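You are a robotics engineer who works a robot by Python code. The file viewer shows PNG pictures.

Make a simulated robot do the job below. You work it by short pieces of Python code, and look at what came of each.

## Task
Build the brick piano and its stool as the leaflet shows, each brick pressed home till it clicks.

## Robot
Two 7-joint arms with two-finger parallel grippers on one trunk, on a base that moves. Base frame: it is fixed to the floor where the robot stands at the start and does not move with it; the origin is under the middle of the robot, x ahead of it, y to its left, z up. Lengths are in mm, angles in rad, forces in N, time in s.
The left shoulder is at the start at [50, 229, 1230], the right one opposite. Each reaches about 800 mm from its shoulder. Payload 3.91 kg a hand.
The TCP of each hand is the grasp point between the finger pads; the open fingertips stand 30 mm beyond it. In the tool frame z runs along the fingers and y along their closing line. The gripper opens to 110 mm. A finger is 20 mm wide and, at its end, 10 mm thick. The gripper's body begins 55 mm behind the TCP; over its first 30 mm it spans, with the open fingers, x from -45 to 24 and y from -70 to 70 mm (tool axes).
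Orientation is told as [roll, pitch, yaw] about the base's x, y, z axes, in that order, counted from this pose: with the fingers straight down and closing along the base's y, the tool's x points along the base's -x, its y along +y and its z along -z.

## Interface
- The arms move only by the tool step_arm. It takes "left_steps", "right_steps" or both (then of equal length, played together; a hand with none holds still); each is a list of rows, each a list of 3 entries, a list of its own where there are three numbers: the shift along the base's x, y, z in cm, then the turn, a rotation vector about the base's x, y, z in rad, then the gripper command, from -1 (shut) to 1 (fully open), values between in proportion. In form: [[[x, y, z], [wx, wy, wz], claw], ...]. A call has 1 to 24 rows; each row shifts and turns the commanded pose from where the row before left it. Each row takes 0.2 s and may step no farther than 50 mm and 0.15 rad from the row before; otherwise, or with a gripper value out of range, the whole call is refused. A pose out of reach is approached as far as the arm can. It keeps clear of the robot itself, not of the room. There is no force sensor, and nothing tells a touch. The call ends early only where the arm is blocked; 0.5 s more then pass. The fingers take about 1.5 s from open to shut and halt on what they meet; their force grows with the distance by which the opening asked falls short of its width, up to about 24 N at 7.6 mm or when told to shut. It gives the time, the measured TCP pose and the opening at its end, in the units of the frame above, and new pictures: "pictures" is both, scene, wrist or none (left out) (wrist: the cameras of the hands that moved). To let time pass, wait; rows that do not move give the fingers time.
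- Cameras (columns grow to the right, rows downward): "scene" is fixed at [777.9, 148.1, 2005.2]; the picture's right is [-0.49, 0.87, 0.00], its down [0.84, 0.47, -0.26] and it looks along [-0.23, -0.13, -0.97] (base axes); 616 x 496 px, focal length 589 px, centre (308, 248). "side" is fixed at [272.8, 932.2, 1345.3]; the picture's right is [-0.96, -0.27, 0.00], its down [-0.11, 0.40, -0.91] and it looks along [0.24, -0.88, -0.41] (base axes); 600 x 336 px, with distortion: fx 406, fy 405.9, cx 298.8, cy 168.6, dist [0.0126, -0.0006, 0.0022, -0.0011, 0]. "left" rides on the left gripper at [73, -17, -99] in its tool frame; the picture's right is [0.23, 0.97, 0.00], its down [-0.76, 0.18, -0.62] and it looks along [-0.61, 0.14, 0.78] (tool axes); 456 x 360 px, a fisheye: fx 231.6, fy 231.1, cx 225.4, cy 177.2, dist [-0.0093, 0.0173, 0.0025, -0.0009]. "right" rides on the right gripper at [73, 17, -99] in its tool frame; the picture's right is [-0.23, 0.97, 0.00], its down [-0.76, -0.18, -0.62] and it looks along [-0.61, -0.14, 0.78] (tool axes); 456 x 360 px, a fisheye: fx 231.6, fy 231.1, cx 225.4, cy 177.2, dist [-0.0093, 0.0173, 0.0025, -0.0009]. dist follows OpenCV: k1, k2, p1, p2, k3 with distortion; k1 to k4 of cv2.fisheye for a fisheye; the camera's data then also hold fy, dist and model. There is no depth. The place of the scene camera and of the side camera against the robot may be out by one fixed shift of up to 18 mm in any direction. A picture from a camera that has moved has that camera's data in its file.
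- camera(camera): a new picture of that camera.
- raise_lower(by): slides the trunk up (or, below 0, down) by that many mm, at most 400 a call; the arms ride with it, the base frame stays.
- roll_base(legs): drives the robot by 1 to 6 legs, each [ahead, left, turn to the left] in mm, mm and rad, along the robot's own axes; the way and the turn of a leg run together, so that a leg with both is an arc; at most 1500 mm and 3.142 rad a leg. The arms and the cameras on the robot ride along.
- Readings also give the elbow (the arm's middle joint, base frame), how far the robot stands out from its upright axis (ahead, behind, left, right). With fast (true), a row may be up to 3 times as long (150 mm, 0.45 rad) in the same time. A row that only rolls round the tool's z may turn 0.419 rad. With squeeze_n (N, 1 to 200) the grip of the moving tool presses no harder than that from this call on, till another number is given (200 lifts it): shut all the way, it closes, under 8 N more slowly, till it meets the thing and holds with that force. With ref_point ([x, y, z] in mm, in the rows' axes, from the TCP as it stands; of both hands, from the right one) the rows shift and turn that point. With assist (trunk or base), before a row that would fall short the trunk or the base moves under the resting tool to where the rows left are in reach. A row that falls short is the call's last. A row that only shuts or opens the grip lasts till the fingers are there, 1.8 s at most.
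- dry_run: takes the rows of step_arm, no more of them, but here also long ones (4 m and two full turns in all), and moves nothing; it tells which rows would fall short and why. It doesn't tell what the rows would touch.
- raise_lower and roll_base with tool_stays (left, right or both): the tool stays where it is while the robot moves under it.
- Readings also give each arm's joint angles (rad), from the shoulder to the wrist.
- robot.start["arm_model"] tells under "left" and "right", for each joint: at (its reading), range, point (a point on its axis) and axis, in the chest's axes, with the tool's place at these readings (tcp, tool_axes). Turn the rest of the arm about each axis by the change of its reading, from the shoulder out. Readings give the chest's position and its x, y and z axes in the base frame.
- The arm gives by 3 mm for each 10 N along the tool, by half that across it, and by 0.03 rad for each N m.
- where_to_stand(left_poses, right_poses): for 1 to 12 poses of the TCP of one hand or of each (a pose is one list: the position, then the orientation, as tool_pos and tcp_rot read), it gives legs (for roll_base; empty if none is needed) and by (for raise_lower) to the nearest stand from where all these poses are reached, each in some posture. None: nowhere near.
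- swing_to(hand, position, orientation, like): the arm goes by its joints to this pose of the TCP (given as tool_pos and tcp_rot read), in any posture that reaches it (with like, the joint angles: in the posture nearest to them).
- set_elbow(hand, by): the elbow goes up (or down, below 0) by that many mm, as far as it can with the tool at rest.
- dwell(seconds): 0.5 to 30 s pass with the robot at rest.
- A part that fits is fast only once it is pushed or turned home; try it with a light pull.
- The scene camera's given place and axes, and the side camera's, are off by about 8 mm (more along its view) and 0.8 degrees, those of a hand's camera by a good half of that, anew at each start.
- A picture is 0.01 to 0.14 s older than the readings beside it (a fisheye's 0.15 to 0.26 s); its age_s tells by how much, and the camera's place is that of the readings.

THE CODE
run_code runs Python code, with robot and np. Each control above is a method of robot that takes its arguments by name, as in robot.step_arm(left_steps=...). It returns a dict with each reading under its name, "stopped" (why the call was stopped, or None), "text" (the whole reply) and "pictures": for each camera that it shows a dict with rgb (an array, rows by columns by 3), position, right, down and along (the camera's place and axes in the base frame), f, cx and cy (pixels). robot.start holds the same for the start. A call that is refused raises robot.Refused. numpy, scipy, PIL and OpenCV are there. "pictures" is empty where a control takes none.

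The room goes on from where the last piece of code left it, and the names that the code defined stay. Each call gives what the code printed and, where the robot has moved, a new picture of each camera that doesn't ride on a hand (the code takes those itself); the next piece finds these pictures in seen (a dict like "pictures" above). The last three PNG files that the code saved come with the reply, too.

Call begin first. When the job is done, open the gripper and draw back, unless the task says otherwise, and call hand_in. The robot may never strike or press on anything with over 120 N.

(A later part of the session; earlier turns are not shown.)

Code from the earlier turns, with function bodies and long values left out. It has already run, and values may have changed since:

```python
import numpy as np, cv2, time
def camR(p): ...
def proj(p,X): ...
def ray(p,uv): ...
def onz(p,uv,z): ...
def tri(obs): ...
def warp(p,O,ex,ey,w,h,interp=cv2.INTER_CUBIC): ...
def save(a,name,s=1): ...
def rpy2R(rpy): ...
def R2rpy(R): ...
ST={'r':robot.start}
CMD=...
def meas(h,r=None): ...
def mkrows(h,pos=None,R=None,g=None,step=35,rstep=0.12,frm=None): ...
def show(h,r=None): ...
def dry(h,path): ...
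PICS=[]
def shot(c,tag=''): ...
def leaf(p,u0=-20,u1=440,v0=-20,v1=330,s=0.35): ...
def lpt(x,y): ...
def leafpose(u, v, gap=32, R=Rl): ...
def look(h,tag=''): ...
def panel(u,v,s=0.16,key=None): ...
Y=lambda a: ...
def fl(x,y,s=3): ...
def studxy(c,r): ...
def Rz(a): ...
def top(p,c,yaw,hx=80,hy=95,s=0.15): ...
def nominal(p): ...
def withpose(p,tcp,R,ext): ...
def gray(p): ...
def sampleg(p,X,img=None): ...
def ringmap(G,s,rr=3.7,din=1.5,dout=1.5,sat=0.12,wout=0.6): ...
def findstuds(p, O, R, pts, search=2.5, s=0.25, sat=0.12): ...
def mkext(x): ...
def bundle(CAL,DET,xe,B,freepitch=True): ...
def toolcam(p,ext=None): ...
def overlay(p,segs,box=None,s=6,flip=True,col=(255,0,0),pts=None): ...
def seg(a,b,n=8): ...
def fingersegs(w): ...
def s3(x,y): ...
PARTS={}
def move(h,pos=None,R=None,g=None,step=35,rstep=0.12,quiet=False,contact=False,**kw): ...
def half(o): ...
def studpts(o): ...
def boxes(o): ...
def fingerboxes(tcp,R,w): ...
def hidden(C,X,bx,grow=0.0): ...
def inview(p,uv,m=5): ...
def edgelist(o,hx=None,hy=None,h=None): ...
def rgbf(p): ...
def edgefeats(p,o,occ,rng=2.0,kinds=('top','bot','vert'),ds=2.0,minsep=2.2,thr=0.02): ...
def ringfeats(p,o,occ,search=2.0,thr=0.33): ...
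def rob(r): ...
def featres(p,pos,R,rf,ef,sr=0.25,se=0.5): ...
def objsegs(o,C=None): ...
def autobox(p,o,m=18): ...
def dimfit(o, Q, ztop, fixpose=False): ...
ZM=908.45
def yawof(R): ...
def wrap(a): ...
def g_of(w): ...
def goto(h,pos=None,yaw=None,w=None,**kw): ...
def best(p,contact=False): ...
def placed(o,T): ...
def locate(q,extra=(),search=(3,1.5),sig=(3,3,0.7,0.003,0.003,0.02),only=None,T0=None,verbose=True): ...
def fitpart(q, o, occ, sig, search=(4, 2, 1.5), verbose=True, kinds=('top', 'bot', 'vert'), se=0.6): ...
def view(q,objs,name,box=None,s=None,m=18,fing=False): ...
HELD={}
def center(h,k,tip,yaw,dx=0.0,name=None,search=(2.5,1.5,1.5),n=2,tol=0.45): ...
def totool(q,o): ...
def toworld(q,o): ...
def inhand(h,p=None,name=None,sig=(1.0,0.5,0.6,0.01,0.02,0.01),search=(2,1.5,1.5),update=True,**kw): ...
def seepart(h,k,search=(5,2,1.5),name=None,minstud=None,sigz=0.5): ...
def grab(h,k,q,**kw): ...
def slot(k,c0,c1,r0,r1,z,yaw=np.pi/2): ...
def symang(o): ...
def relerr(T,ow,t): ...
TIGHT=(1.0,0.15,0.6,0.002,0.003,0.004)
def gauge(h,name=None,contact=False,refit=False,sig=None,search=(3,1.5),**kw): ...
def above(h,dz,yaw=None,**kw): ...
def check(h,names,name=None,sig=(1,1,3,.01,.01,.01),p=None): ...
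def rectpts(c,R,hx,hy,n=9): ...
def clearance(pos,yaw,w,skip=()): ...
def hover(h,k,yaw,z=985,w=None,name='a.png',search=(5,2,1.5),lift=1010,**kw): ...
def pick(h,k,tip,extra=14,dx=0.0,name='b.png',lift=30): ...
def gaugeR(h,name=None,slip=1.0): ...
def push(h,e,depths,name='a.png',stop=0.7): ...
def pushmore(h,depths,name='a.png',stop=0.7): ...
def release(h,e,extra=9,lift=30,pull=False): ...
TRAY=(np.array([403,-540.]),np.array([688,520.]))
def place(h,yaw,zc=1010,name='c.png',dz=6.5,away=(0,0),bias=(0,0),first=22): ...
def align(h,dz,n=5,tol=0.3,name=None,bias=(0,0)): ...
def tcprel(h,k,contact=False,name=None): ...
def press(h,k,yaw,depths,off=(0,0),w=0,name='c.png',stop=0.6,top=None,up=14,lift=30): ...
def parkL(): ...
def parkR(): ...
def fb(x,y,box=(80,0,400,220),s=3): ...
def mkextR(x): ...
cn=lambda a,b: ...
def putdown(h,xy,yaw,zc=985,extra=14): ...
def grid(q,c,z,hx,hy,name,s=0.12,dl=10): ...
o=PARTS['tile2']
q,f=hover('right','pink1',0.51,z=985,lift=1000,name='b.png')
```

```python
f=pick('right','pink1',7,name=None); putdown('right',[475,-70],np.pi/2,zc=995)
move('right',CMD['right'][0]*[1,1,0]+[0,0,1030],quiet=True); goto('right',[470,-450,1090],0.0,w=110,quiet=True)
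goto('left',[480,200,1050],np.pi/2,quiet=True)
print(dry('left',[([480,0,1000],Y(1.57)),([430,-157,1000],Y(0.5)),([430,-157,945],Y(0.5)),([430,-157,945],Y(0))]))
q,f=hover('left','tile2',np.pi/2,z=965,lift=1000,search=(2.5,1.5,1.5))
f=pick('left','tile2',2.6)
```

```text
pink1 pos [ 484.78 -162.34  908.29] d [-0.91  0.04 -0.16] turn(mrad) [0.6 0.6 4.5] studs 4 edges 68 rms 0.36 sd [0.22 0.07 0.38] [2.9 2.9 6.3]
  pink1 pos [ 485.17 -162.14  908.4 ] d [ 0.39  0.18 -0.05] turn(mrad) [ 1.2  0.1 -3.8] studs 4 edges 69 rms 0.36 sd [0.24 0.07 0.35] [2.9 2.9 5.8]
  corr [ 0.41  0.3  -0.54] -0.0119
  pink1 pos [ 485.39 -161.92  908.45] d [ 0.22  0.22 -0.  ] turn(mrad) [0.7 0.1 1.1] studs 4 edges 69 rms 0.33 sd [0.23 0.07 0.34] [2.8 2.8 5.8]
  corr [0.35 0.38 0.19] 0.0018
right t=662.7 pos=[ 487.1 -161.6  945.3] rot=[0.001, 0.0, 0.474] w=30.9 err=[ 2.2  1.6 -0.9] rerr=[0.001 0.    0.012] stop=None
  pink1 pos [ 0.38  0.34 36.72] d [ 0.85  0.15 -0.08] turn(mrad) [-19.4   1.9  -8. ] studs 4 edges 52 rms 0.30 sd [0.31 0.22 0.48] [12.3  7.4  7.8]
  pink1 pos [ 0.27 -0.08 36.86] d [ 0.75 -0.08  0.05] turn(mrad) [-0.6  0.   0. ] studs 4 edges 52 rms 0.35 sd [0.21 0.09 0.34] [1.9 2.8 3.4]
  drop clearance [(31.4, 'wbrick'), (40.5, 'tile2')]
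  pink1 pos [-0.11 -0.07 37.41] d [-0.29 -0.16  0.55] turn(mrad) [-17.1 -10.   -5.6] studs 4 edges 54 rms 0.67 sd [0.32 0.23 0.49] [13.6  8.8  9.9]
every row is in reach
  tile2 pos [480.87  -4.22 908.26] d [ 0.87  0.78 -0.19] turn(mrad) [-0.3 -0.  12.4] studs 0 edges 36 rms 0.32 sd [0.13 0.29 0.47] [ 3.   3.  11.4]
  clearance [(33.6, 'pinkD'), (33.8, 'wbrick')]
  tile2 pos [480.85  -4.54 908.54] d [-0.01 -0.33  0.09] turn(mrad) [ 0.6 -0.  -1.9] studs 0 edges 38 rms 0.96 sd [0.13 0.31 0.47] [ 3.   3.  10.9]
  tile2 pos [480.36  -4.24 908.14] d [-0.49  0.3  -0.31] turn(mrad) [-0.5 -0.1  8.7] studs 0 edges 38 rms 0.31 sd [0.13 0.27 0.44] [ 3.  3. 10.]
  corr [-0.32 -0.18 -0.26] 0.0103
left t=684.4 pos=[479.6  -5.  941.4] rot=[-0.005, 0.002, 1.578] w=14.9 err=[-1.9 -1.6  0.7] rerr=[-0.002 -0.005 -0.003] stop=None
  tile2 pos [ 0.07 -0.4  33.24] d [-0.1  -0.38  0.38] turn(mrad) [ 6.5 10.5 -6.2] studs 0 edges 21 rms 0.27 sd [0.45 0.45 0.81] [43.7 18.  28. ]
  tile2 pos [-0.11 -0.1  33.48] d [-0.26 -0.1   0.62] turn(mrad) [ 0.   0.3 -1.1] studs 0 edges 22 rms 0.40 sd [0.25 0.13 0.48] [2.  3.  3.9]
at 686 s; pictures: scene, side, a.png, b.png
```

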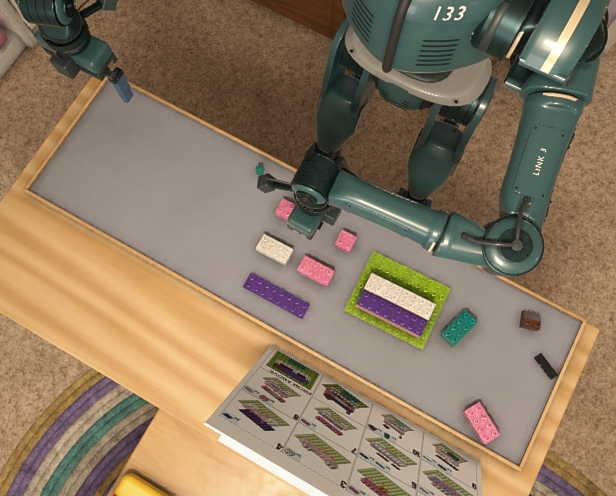

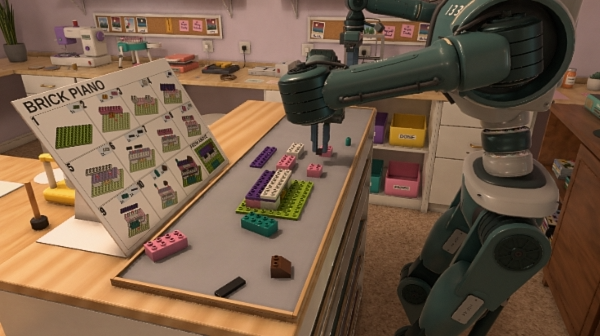

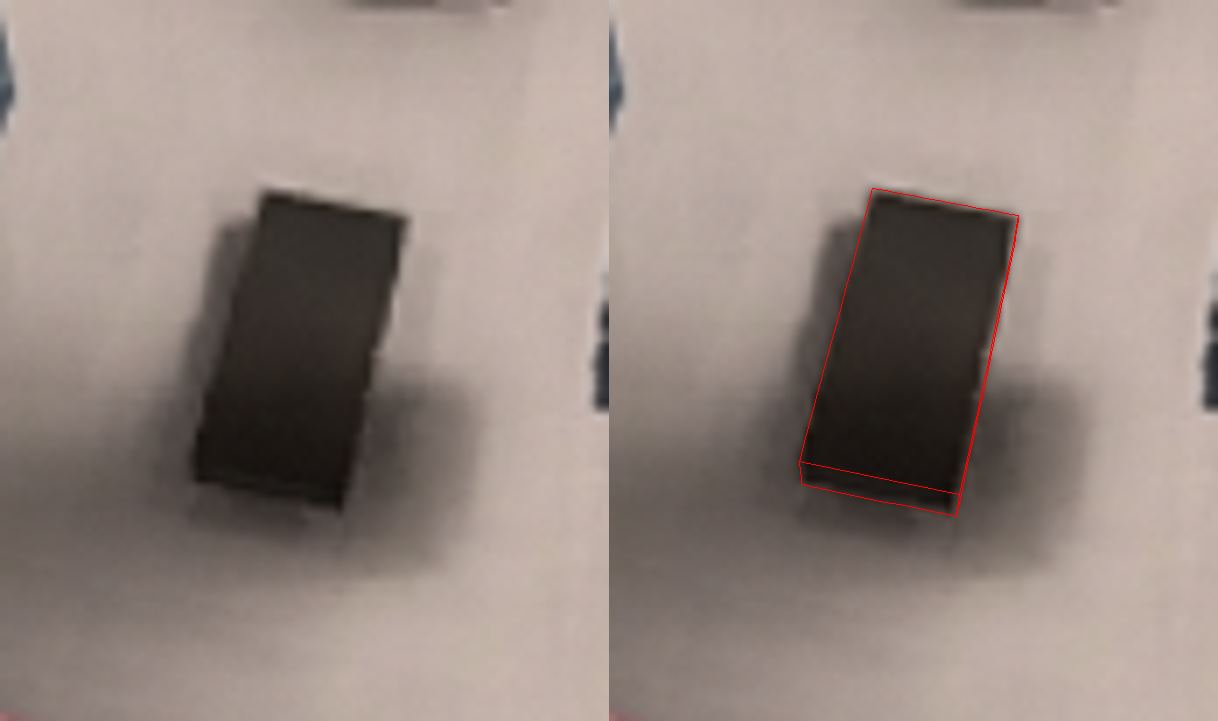

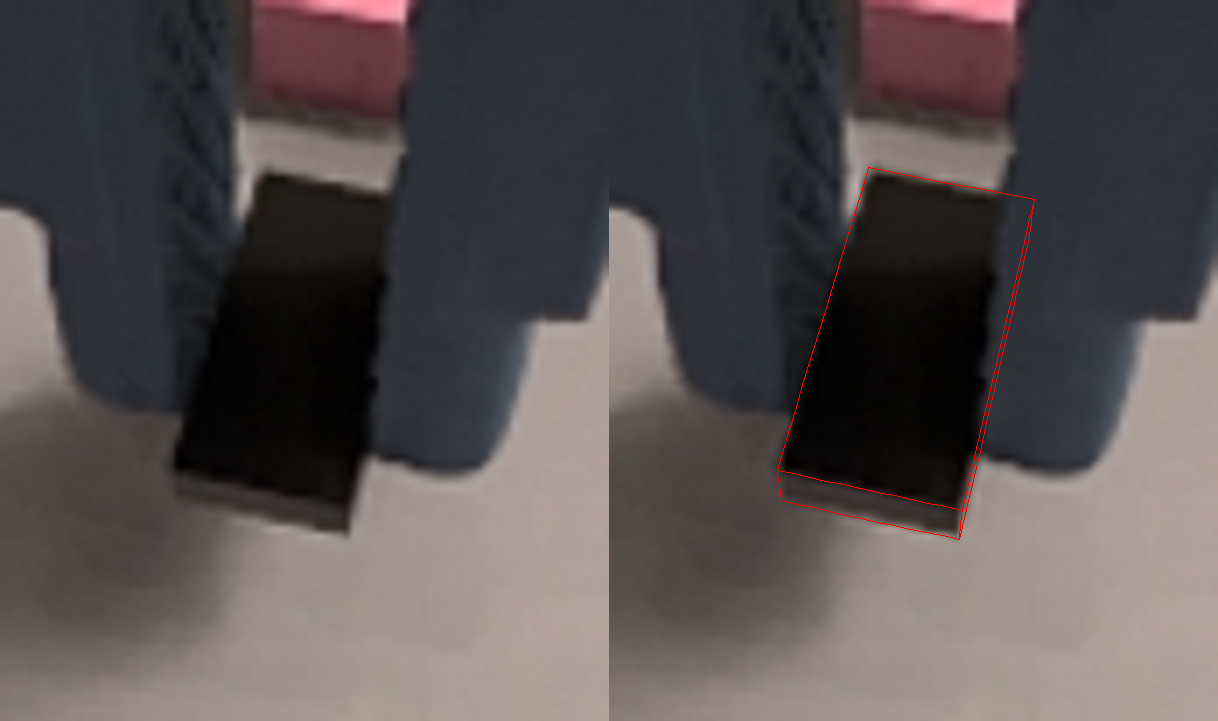

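```python
src=open('lib12.py').read().replace("first=22):","first=22,sz=0.4):").replace("sig=(0.5,0.15,0.4,.002,.003,.003)","sig=(0.5,0.15,sz,.002,.003,.003)"); open('lib12.py','w').write(src); exec(src)
HELD['left']['pos']=np.array([0.15,-0.1,32.85]); HELD['left']['R']=np.round(HELD['left']['R'])
f=inhand('left',PICS[-1],sig=(1,0.1,0.05,.002,.002,.003))
q,T,e,da=place('left',np.pi/2,bias=(-0.1,0),first=14,dz=6.0,name='b.png',sz=0.05)
e=push('left',e,[3,1],name='a.png')
```

```text
tile2 pos [ 0.18 -0.16 32.86] d [ 0.03 -0.06  0.01] turn(mrad) [ 0.   0.3 -0.9] studs 0 edges 23 rms 0.51 sd [0.12 0.09 0.05] [2. 2. 3.]
  tile2 pos [ 0.27 -0.13 32.86] d [0.09 0.03 0.  ] turn(mrad) [0.  0.8 0. ] studs 0 edges 23 rms 0.50 sd [0.12 0.13 0.05] [2.  2.9 3. ]
  off [-0.72 -0.6  18.48] yaw -0.0 tilt [ 1.1 -0.8] | plate [528.69 198.96 914.2 ] 0.0335 n=35 | tcp-cmd [-1.8 -1.1  2. ] w 14.9
  off [ 0.55 -0.27  6.41] yaw -1.3 tilt [ 1. -1.] | plate [528.39 199.13 913.93] 0.0348 n=32 | tcp-cmd [-1.3 -1.3  1.1] w 14.9
  off [ 0.57 -0.11  6.39] yaw -1.0 tilt [ 0.4 -1. ] | plate [528.12 199.13 913.76] 0.0349 n=32 | tcp-cmd [-0.8 -1.4  1.3] w 14.9
  off [-0.78  0.4   5.4 ] yaw -0.5 tilt [ 0.5 -0.9] | plate [528.26 198.82 913.84] 0.0348 n=32 | tcp-cmd [-2.8 -1.1 -0.3] w 14.9
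  off [ 0.5  -0.28  6.4 ] yaw -1.1 tilt [ 0.9 -1. ] | plate [528.13 198.96 913.82] 0.0355 n=32 | tcp-cmd [-1.1 -1.7  1.1] w 14.9
  off [ 0.49 -0.2   5.45] yaw -0.8 tilt [ 1.2 -1.5] | plate [527.69 198.97 914.54] 0.0356 n=32 | tcp-cmd [-1.2 -1.9  1.2] w 14.9
  off [-0.29 -0.06  5.73] yaw -1.0 tilt [ 0.4 -0.7] | plate [527.96 199.2  914.56] 0.0360 n=32 | tcp-cmd [-1.6 -1.4  1.1] w 14.9
cmd 3  off [-0.08 -0.15  3.31] yaw -0.6 tilt [ 0.2 -1.2] | plate [526.6  197.78 915.08] 0.0347 n=32 | tcp-cmd [-1.8 -2.4  1.7] w 14.9
       slip [-0.28 -0.09  0.47] turn [ 0.  1. -1.] tcp z 983.7
cmd 1  off [-0.09 -0.21  2.93] yaw -0.4 tilt [ 1.  -2.1] | plate [526.71 198.6  913.68] 0.0345 n=32 | tcp-cmd [-1.8 -1.6  1.7] w 14.9
       slip [-0.23 -0.09  0.24] turn [ 0. -0. -1.] tcp z 981.7
at 699 s; pictures: scene, side, b.png, a.png
```

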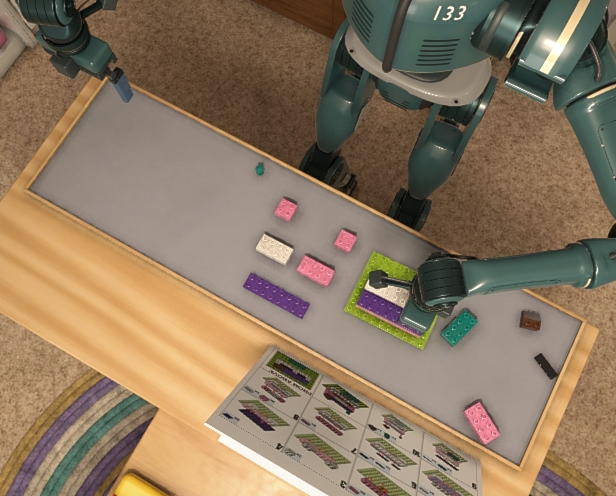

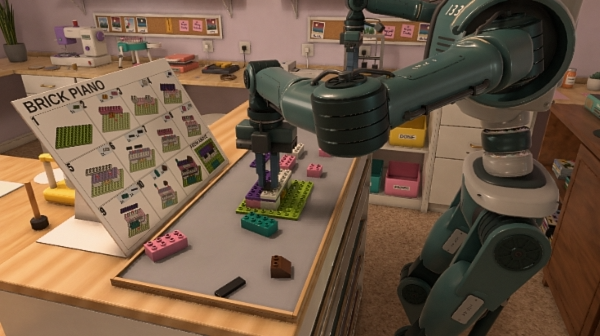

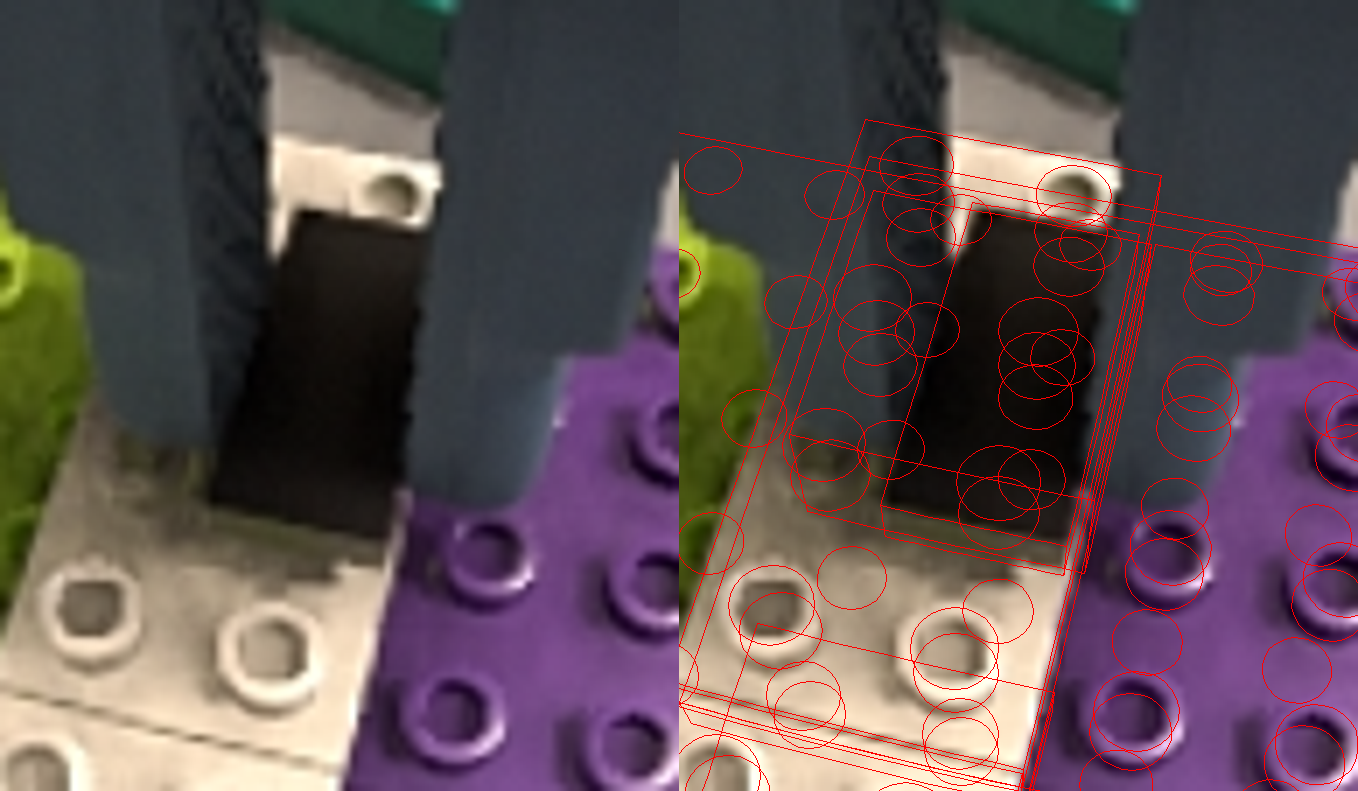

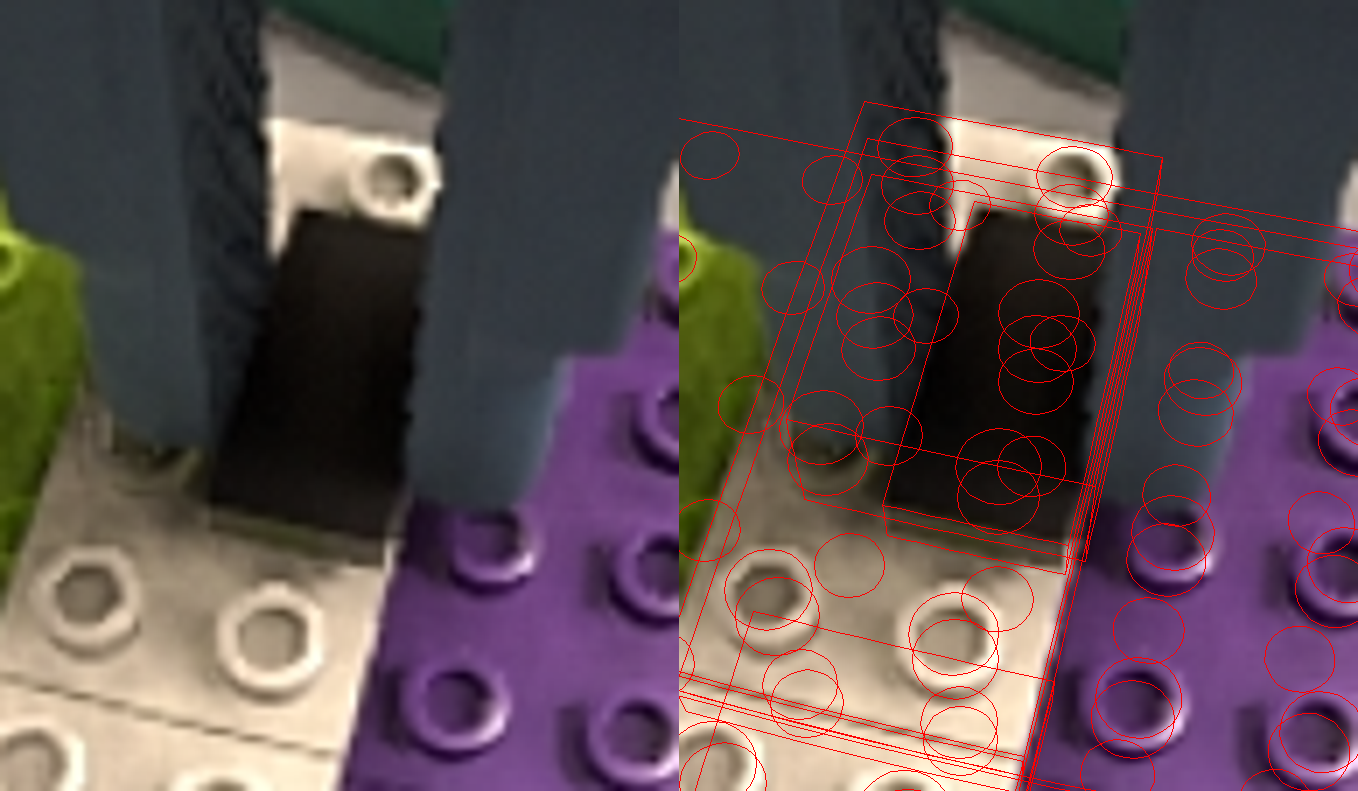

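```python
release('left',e,lift=20)
goto('left',w=60,quiet=True)
q,T,F=check('left',['tile2'],None,sig=(0.5,0.5,0.3,.003,.003,.03))
press('left','tile2',np.pi/2,[2,0.5,-1,-3,-6],stop=-5)
goto('left',w=70,quiet=True)
q,T,F=check('left',['tile2'],'b.png',sig=(0.3,0.3,3,.003,.003,.02))
move('left',CMD['left'][0]*[1,1,0]+[0,0,1020],quiet=True)
goto('left',[503,488,1010],1.07,w=70,quiet=True); goto('left',[503,488,970],1.07,quiet=True)
q=best(look('left')); grid(q,[503,488],ZM+6.4,45,50,'a.png'); QT=[q]
```

```text
plate [528.09 199.1  913.55] yaw 0.0358 tilt [-0.8  2.9] studs 39 rms 0.11px
  CHECK tile2 off [-0.46 -1.02 -0.04] yaw -4.2 tilt [ 0.8 -0. ] studs 0 edges 29 sdz 0.29
  over [-0.66 -0.04 10.39] 39
  over [-7.200e-01  1.000e-02  1.051e+01] 39
  over [ 0.64 -0.51 10.38] 38
cmd 2 tip off [ 0.44 -0.59  2.15] n=38 tcp z 984.8 force~2N w 0.3
cmd 0.5 tip off [ 0.41 -0.59  2.1 ] n=38 tcp z 984.7 force~6N w 0.3
cmd -1 tip off [ 0.47 -0.56  0.98] n=38 tcp z 983.5 force~7N w 0.3
cmd -3 tip off [ 0.42 -0.58 -0.69] n=37 tcp z 982.6 force~11N w 0.3
cmd -6 tip off [ 0.32 -0.51 -0.81] n=38 tcp z 982.5 force~21N w 0.3
  plate [528.05 199.1  914.29] yaw 0.0363 tilt [-0.7  2.6] studs 43 rms 0.11px
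  CHECK tile2 off [-0.19 -0.34 -0.72] yaw -4.1 tilt [ 0.8 -0. ] studs 0 edges 29 sdz 0.65
at 721 s; pictures: scene, side, c.png, b.png, a.png
```

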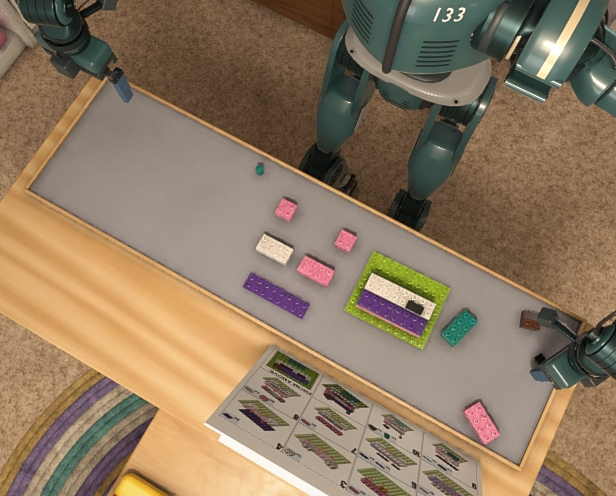

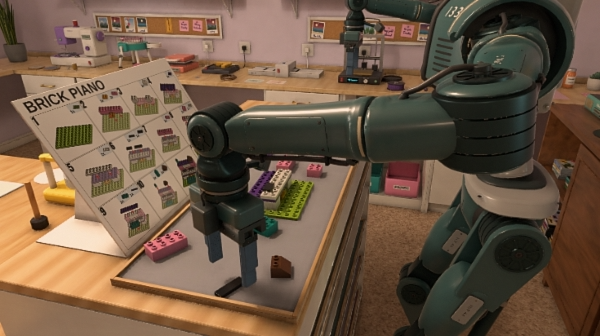

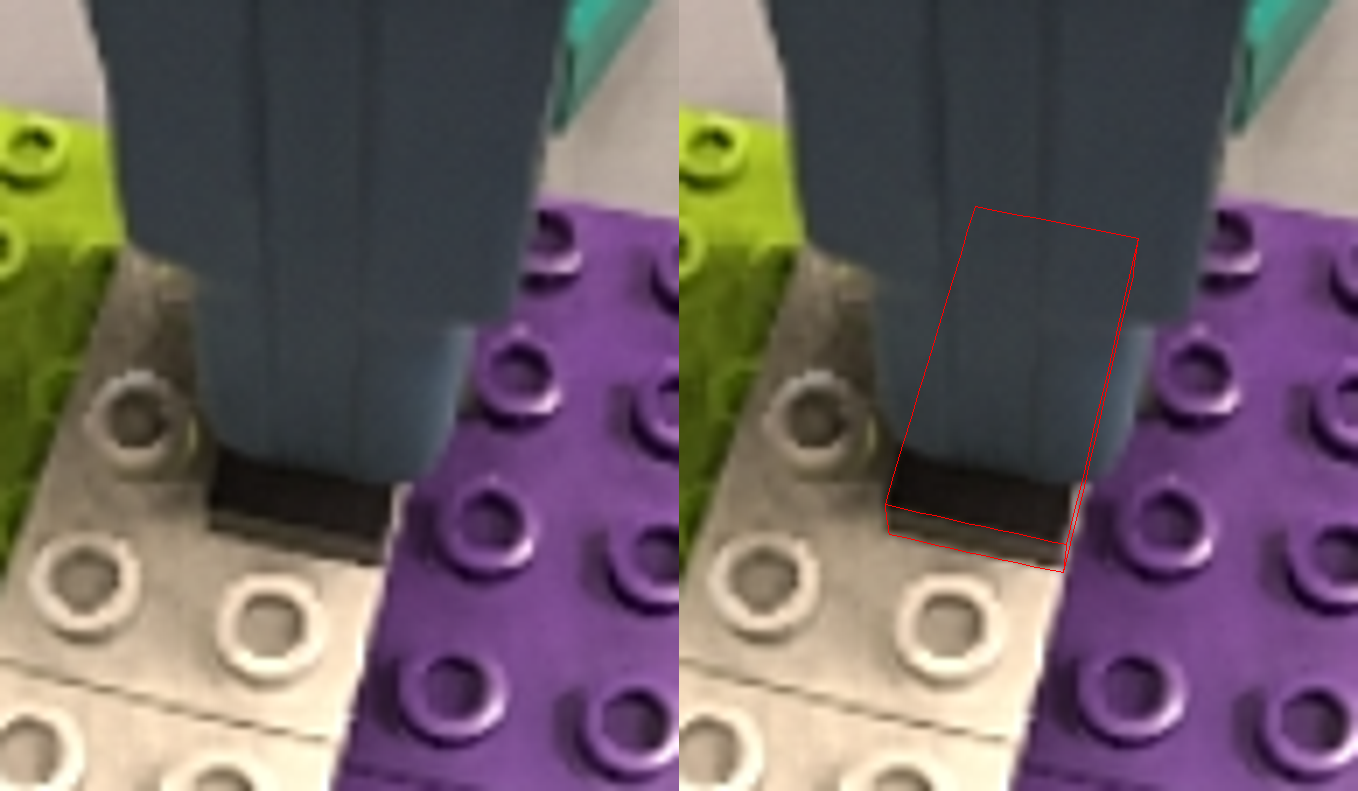

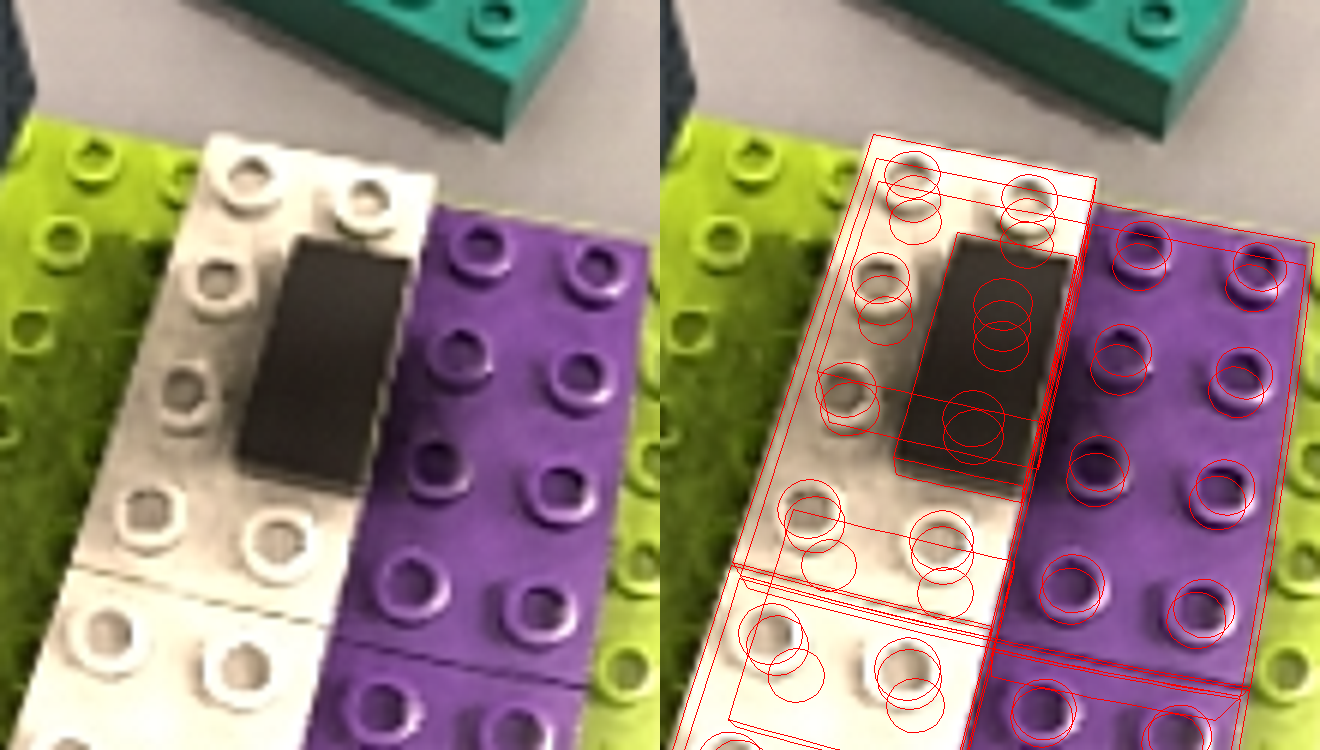

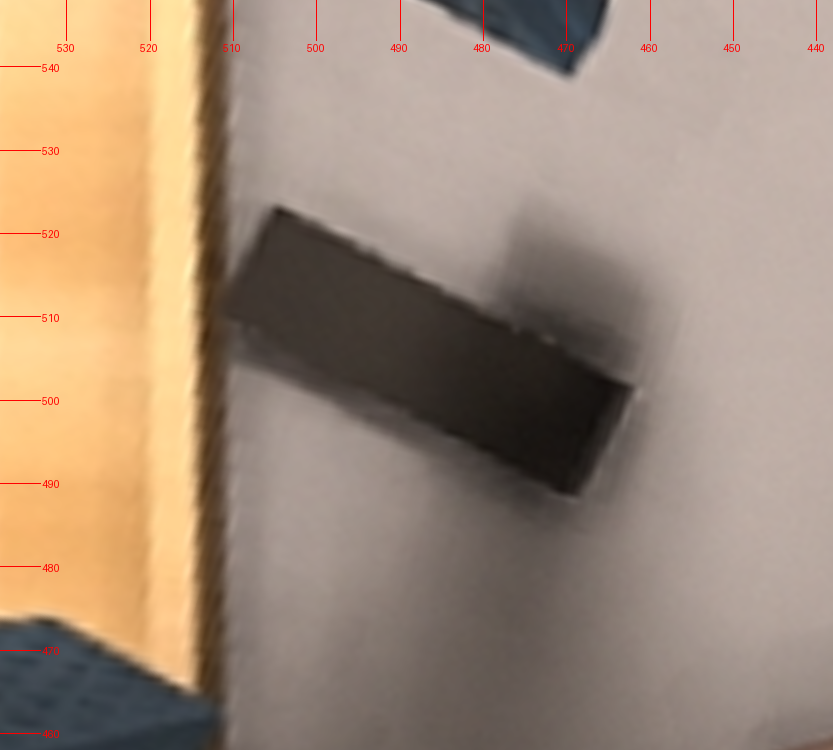

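```python
TRAY[1][1]=514
o=PARTS['tile3']; o['pos']=np.array([506,487.3,ZM]); o['R']=Rz(1.117)
q,f=hover('left','tile3',1.117,z=962,w=50,search=(2.5,1.5,1.5),name=None,sigz=0.2)
f=pick('left','tile3',2.6,extra=12,name=None)
HELD['left']['pos'][2]=32.75; HELD['left']['R']=np.round(HELD['left']['R'])
f=inhand('left',PICS[-1],'b.png',sig=(1,0.1,0.05,.002,.002,.003))
q,T,e,da=place('left',np.pi/2,bias=(-0.1,0),first=14,dz=6.0,name=None,sz=0.05)
e=push('left',e,[3,1],name='a.png')
```

```text
tile3 pos [506.36 486.38 908.54] d [ 0.36 -0.93  0.09] turn(mrad) [  1.2  -0.7 -22.1] studs 0 edges 45 rms 0.61 sd [0.1  0.16 0.2 ] [3.  3.  6.9]
  clearance [(7.8, 'rim'), (46.6, 'slope')]
  tile3 pos [505.87 486.06 909.1 ] d [-0.49 -0.32  0.65] turn(mrad) [ 1.3 -0.8  0.7] studs 0 edges 43 rms 0.67 sd [0.1  0.23 0.46] [3.  3.  6.5]
  tile3 pos [506.03 486.09 909.26] d [0.15 0.02 0.81] turn(mrad) [ 1.7 -0.9  2.6] studs 0 edges 44 rms 0.69 sd [0.1  0.24 0.46] [3.  3.  6.6]
  corr [-0.32 -0.08  0.7 ] 0.0035
  tile3 pos [505.68 486.15 909.14] d [-0.35  0.05  0.69] turn(mrad) [ 1.5 -0.9 -4.6] studs 0 edges 44 rms 0.67 sd [0.1  0.24 0.46] [3.  3.  6.4]
  corr [-0.36 -0.06 -0.4 ] -0.0025
left t=726.9 pos=[505.7 485.3 942.6] rot=[0.002, 0.002, 1.094] w=14.7 err=[-0.6 -1.5  0.8] rerr=[-0.001  0.003 -0.005] stop=None
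  tile3 pos [-0.09 -0.64 32.76] d [-0.14 -0.63 -0.23] turn(mrad) [  1.3 -40.3   9.9] studs 0 edges 26 rms 0.36 sd [0.45 0.21 0.84] [44.2 17.1  7.4]
  tile3 pos [ 0.25 -0.29 33.14] d [ 0.08 -0.29  0.13] turn(mrad) [-0.1 -1.3 -0.5] studs 0 edges 24 rms 0.68 sd [0.23 0.11 0.5 ] [2.  3.  3.6]
  tile3 pos [ 0.39 -0.4  32.75] d [ 0.15 -0.11  0.  ] turn(mrad) [-0.1 -0.6 -0.1] studs 0 edges 24 rms 0.64 sd [0.14 0.08 0.05] [2.  2.  2.8]
  tile3 pos [ 0.37 -0.54 32.75] d [-0.02 -0.14 -0.  ] turn(mrad) [-0.1 -1.1  0.4] studs 0 edges 29 rms 0.73 sd [0.14 0.1  0.05] [2.  3.  2.8]
  off [-1.330e+00  1.000e-02  1.793e+01] yaw -1.4 tilt [-0.6  2.4] | plate [528.47 198.85 914.36] 0.0354 n=25 | tcp-cmd [-2.3 -0.6  1.1] w 14.7
  off [ 0.24 -0.4   6.99] yaw -1.8 tilt [-1.2  2.1] | plate [528.1  199.09 914.13] 0.0364 n=25 | tcp-cmd [-2.5 -1.2  1.6] w 14.7
  off [ 0.25 -0.27  6.84] yaw -1.9 tilt [-2.4  2.3] | plate [528.47 199.06 913.3 ] 0.0371 n=25 | tcp-cmd [-1.  -1.5  0.8] w 14.7
  off [-0.13  0.7   5.89] yaw 7.1 tilt [-1.7  2.8] | plate [528.45 198.48 914.17] 0.0353 n=25 | tcp-cmd [-1.7 -0.9  2. ] w 14.7
  off [-0.55 -0.57  5.87] yaw -1.9 tilt [-2.   3.2] | plate [528.79 199.09 913.98] 0.0360 n=24 | tcp-cmd [-1.7 -1.6  1.2] w 14.7
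  off [-0.09  0.61  6.  ] yaw -2.0 tilt [-1.   2.7] | plate [528.54 198.32 914.43] 0.0373 n=25 | tcp-cmd [-1.9 -1.4  2.6] w 14.7
  off [ 0.3  -0.06  5.91] yaw -0.9 tilt [-1.2  2.1] | plate [528.27 198.87 913.94] 0.0369 n=25 | tcp-cmd [-1.5 -0.7  1.1] w 14.7
cmd 3  off [ 0.42 -0.53  6.65] yaw -3.1 tilt [2.3 0.2] | plate [527.41 198.5  914.41] 0.0354 n=24 | tcp-cmd [-1.5 -0.8  3.7] w 14.7
       slip [ 0.29 -0.08 -0.89] turn [-0. -4.  2.] tcp z 984.9
cmd 1  off [ 0.45 -0.55  6.59] yaw -2.7 tilt [ 2.2 -0.1] | plate [527.38 198.58 914.47] 0.0351 n=24 | tcp-cmd [-1.5 -0.8  5.6] w 14.7
       slip [ 0.24 -0.08 -0.98] turn [-0. -4.  2.] tcp z 984.8
not in the lead-in
at 742 s; pictures: scene, side, b.png, a.png
```

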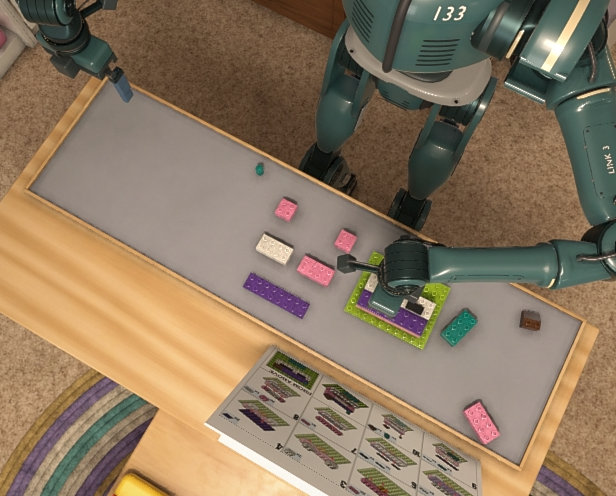

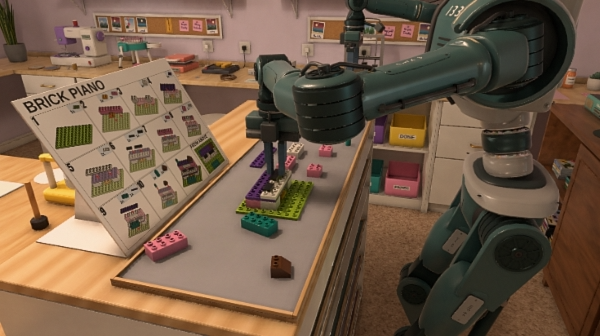

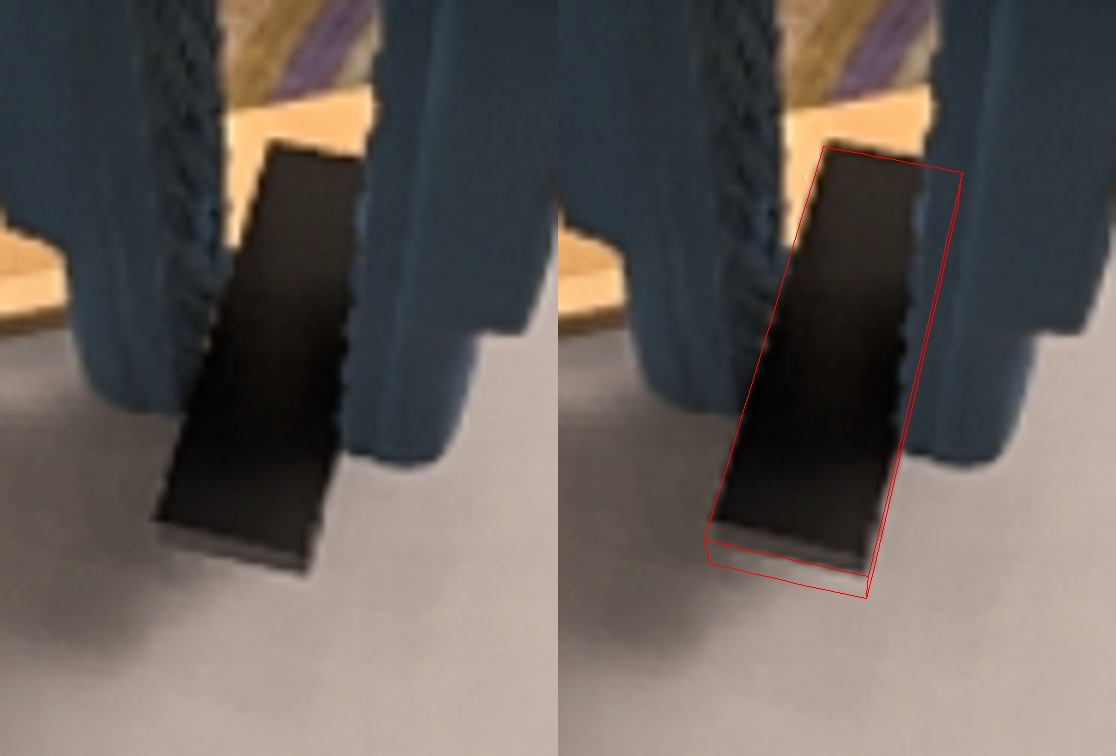

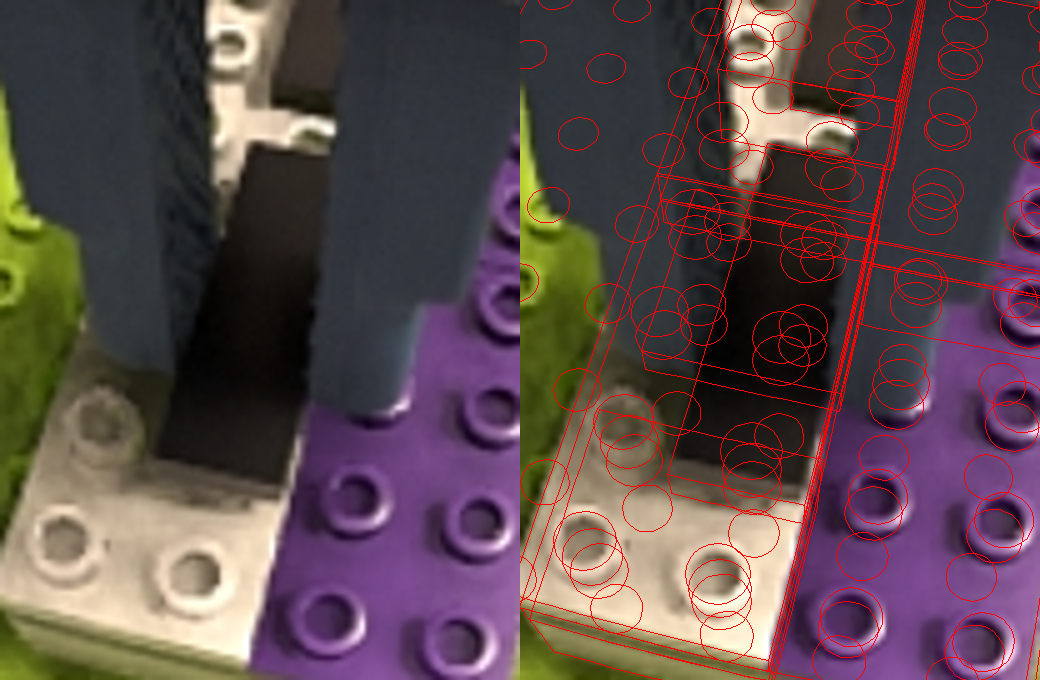

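```python
P=CMD['left'][0].copy(); P[2]=ST['z0']+12; move('left',P,step=4)
p=look('left')
for x0 in (-1.0,-1.6,-2.2):
    HELD['left']['pos']=np.array([x0,-0.15,33.5]); HELD['left']['R']=np.round(HELD['left']['R'])
    f=inhand('left',PICS[-1],None,sig=(1,0.05,0.05,.002,.002,.003),search=(1.5,1.2),update=False)
pp=[z for z in PICS if z['tag']=='inhand'][-1]
HELD['left']['pos']=np.array([-1.6,-0.15,33.5])
f=inhand('left',pp,'a.png',sig=(1,0.05,0.05,.002,.002,.003),search=(1.5,1.2),update=False)
f=inhand('left',p,'b.png',sig=(1,0.05,0.05,.002,.002,.003),search=(1.5,1.2),update=False)
```

```text
left t=743.1 pos=[535.1 173.7 991.2] rot=[0.006, 0.003, 1.606] w=14.7 err=[-2.6 -2.1  1. ] rerr=[-0.003  0.006 -0.003] stop=None
  tile3 pos [-1.79 -0.17 33.51] d [-0.79 -0.02  0.01] turn(mrad) [-0.   0.7  0.8] studs 0 edges 29 rms 0.70 sd [0.13 0.05 0.05] [2.  2.  2.7]
  tile3 pos [-1.87 -0.17 33.51] d [-0.27 -0.02  0.01] turn(mrad) [-0.   0.6  0.7] studs 0 edges 29 rms 0.66 sd [0.13 0.05 0.05] [2.  2.  2.8]
  tile3 pos [-2.06 -0.17 33.5 ] d [ 0.14 -0.02  0.  ] turn(mrad) [-0.1 -0.2  0.7] studs 0 edges 28 rms 0.72 sd [0.13 0.05 0.05] [2.  2.  2.8]
  tile3 pos [-1.79 -0.19 33.51] d [-0.19 -0.04  0.01] turn(mrad) [-0.1  0.4 -0.8] studs 0 edges 29 rms 0.64 sd [0.12 0.05 0.05] [2.  2.  2.8]
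  tile3 pos [-1.87 -0.17 33.51] d [-0.27 -0.02  0.01] turn(mrad) [-0.   0.6  0.7] studs 0 edges 29 rms 0.66 sd [0.13 0.05 0.05] [2.  2.  2.8]
at 744 s; pictures: scene, side, a.png, b.png
```

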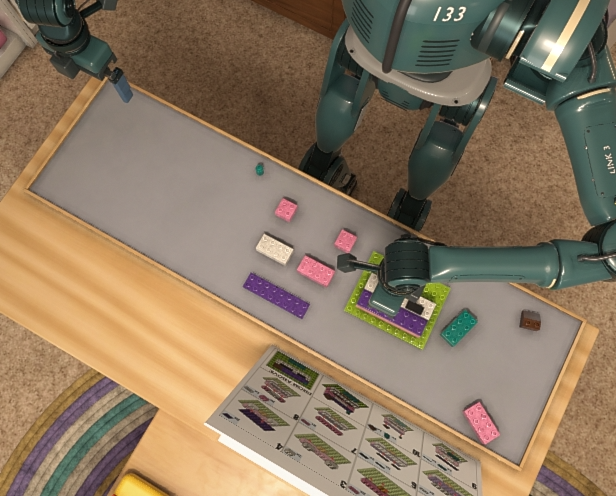

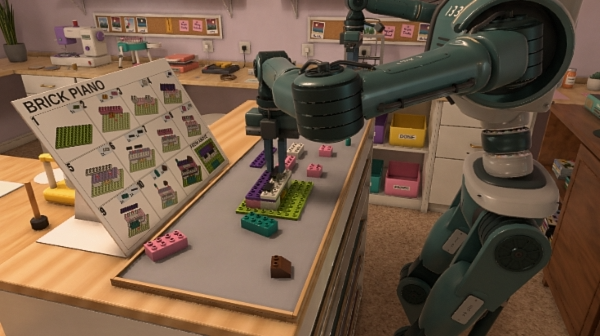

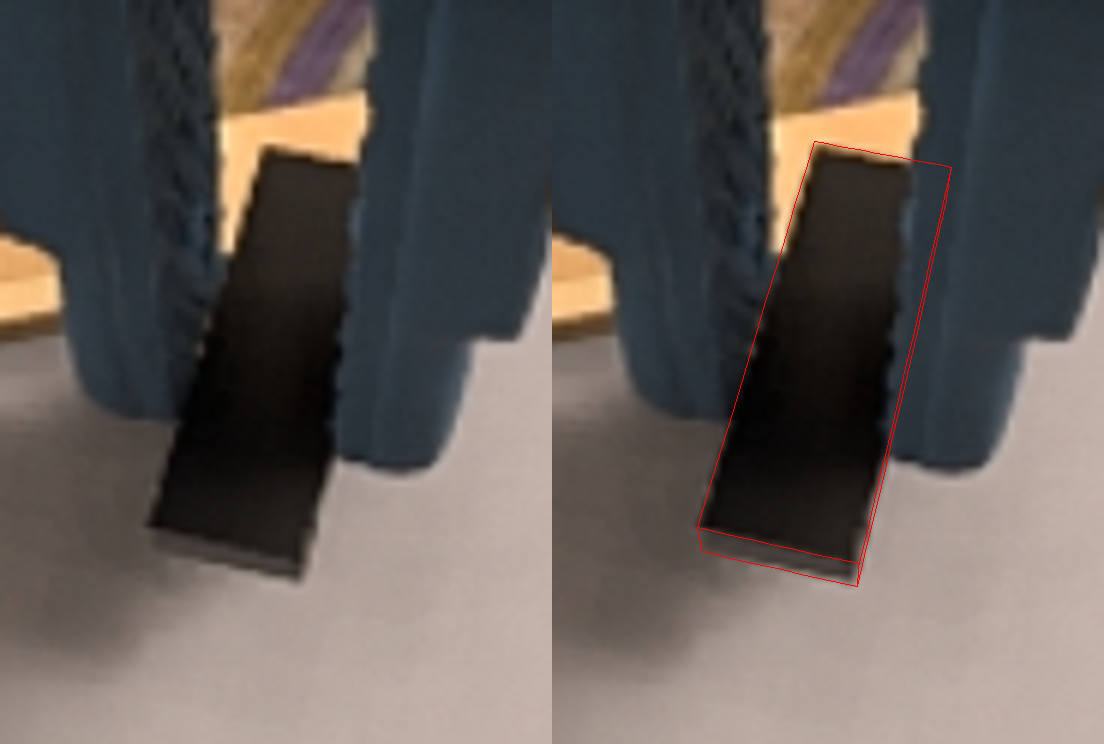

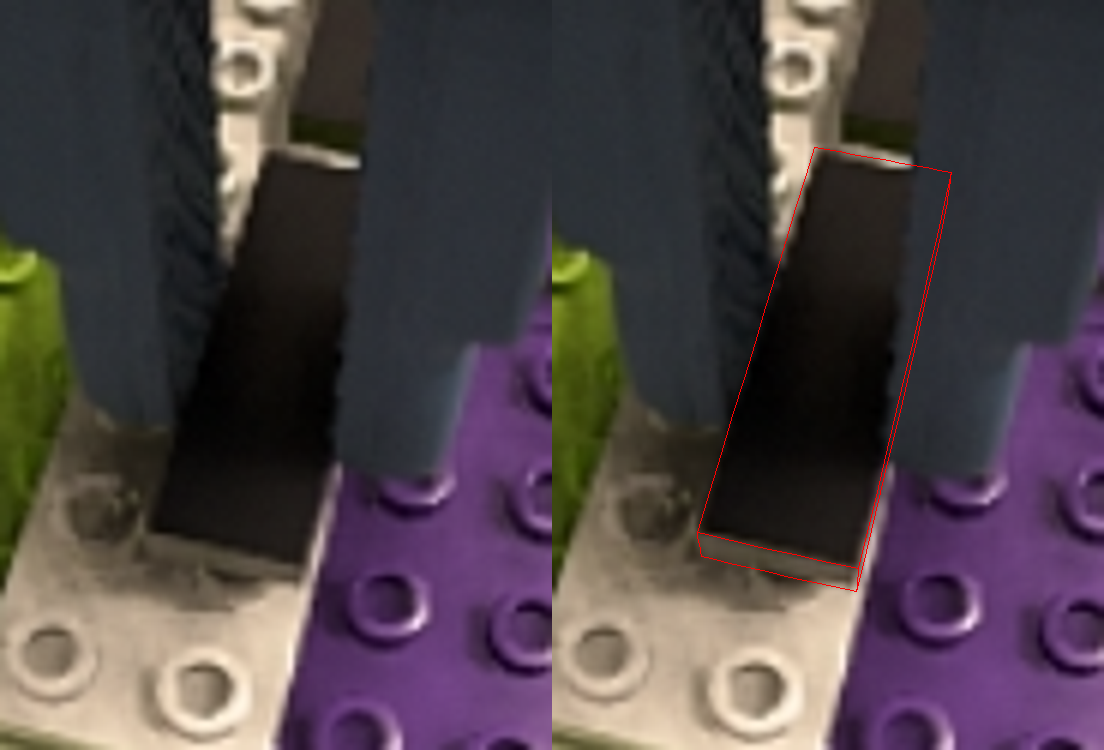

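```python
o=HELD['left']; o['pos']=np.array([-1.92,-0.15,33.7]); o['R']=np.round(o['R']); o['ref']={k:v for k,v in o.items() if k!='ref'}
q,T,e,da=align('left',6.5,n=6,bias=(-0.1,0))
e=push('left',e,[3,1],name='a.png')
```

```text
off [-0.31  1.88 10.73] yaw -0.8 tilt [-2.3  2.5] | plate [528.06 198.63 914.  ] 0.0370 n=26 | tcp-cmd [-2.6 -2.1  0.5] w 14.7
  off [-0.41  0.03  6.74] yaw -1.5 tilt [-3.3  1.5] | plate [528.65 199.07 914.77] 0.0374 n=23 | tcp-cmd [-1.6 -1.5  1.9] w 14.7
cmd 3  off [-0.11  0.06  3.17] yaw -1.3 tilt [-6.6  2.8] | plate [527.06 198.5  914.19] 0.0349 n=23 | tcp-cmd [-2.1 -1.3  1.4] w 14.7
       slip [-0.18 -0.08  1.08] turn [-0.  2.  1.] tcp z 984.1
cmd 1  off [-0.09  0.05  2.75] yaw -1.5 tilt [-6.   2.5] | plate [527.   198.49 914.19] 0.0362 n=23 | tcp-cmd [-2.1 -1.3  2.9] w 14.7
       slip [-0.19 -0.08  0.99] turn [-0.  2.  1.] tcp z 983.6
at 747 s; pictures: scene, side, a.png
```

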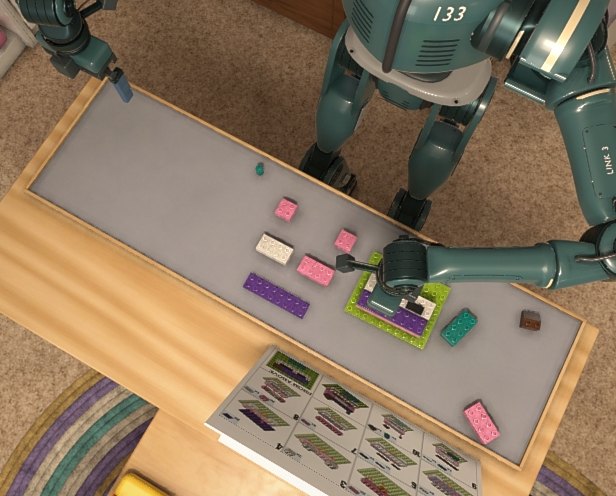

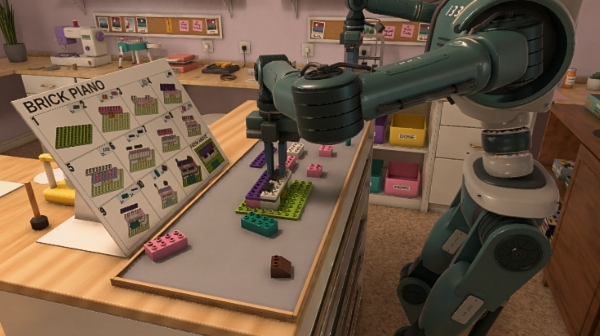

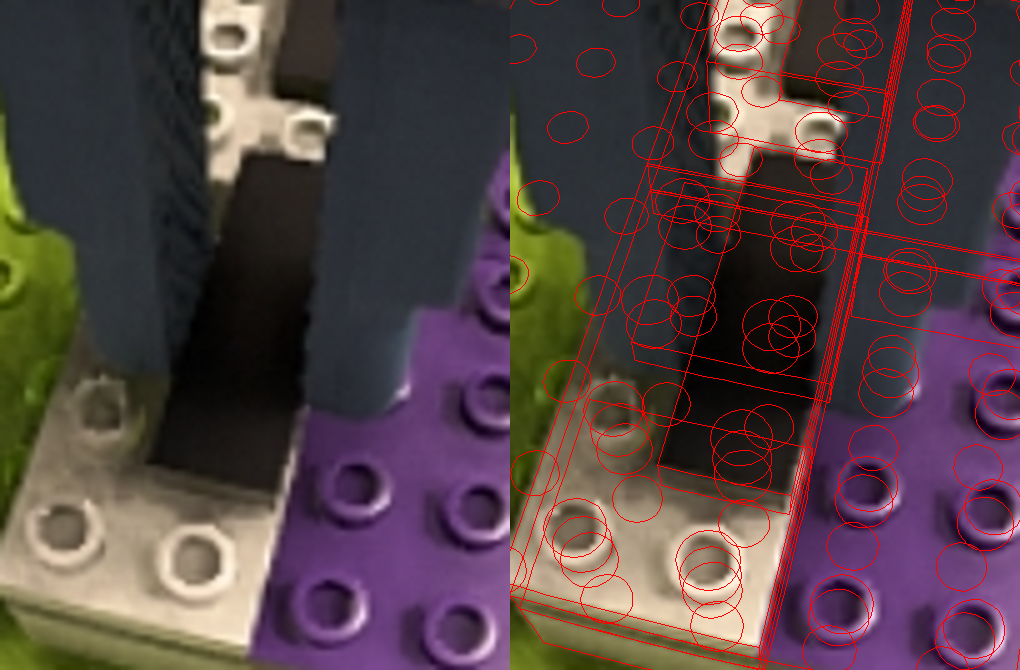

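```python
release('left',e,lift=20)
press('left','tile3',np.pi/2,[2,0,-2,-4,-7],stop=-5)
goto('left',w=70,quiet=True)
q,T,F=check('left',['tile3'],'b.png',sig=(0.3,0.3,3,.003,.003,.02))
PARTS['pinkC']['pos'][:2]+=[0,-1]
q,f=hover('left','pinkC',1.04,z=985,lift=1020)
```

```text
over [-0.52 -0.78 10.63] 31
  over [-0.49 -0.78 10.77] 31
  over [ 0.06  0.53 10.84] 32
cmd 2 tip off [0.34 1.02 2.31] n=32 tcp z 985.8 force~7N w 0.0
cmd 0 tip off [0.33 1.02 2.04] n=32 tcp z 985.6 force~13N w 0.0
cmd -2 tip off [0.32 1.   1.08] n=32 tcp z 985.4 force~19N w 0.0
cmd -4 tip off [ 0.34  0.99 -0.74] n=32 tcp z 983.1 force~18N w 0.0
cmd -7 tip off [ 0.13  0.95 -0.84] n=32 tcp z 982.9 force~27N w 0.0
  plate [528.79 198.6  913.95] yaw 0.0351 tilt [-0.2  1.4] studs 49 rms 0.12px
  CHECK tile3 off [-0.16 -0.55 -0.41] yaw -5.1 tilt [ 1.3 -0. ] studs 0 edges 37 sdz 0.63
  pinkC pos [652.97 425.64 908.16] d [-0.93 -0.79 -0.29] turn(mrad) [  0.2   0.7 -19.4] studs 8 edges 116 rms 0.43 sd [0.06 0.12 0.25] [2.7 2.8 2.4]
  clearance [(-0.8, 'rim'), (123.5, 'teal')]
at 767 s; pictures: scene, side, c.png, b.png, a.png
```

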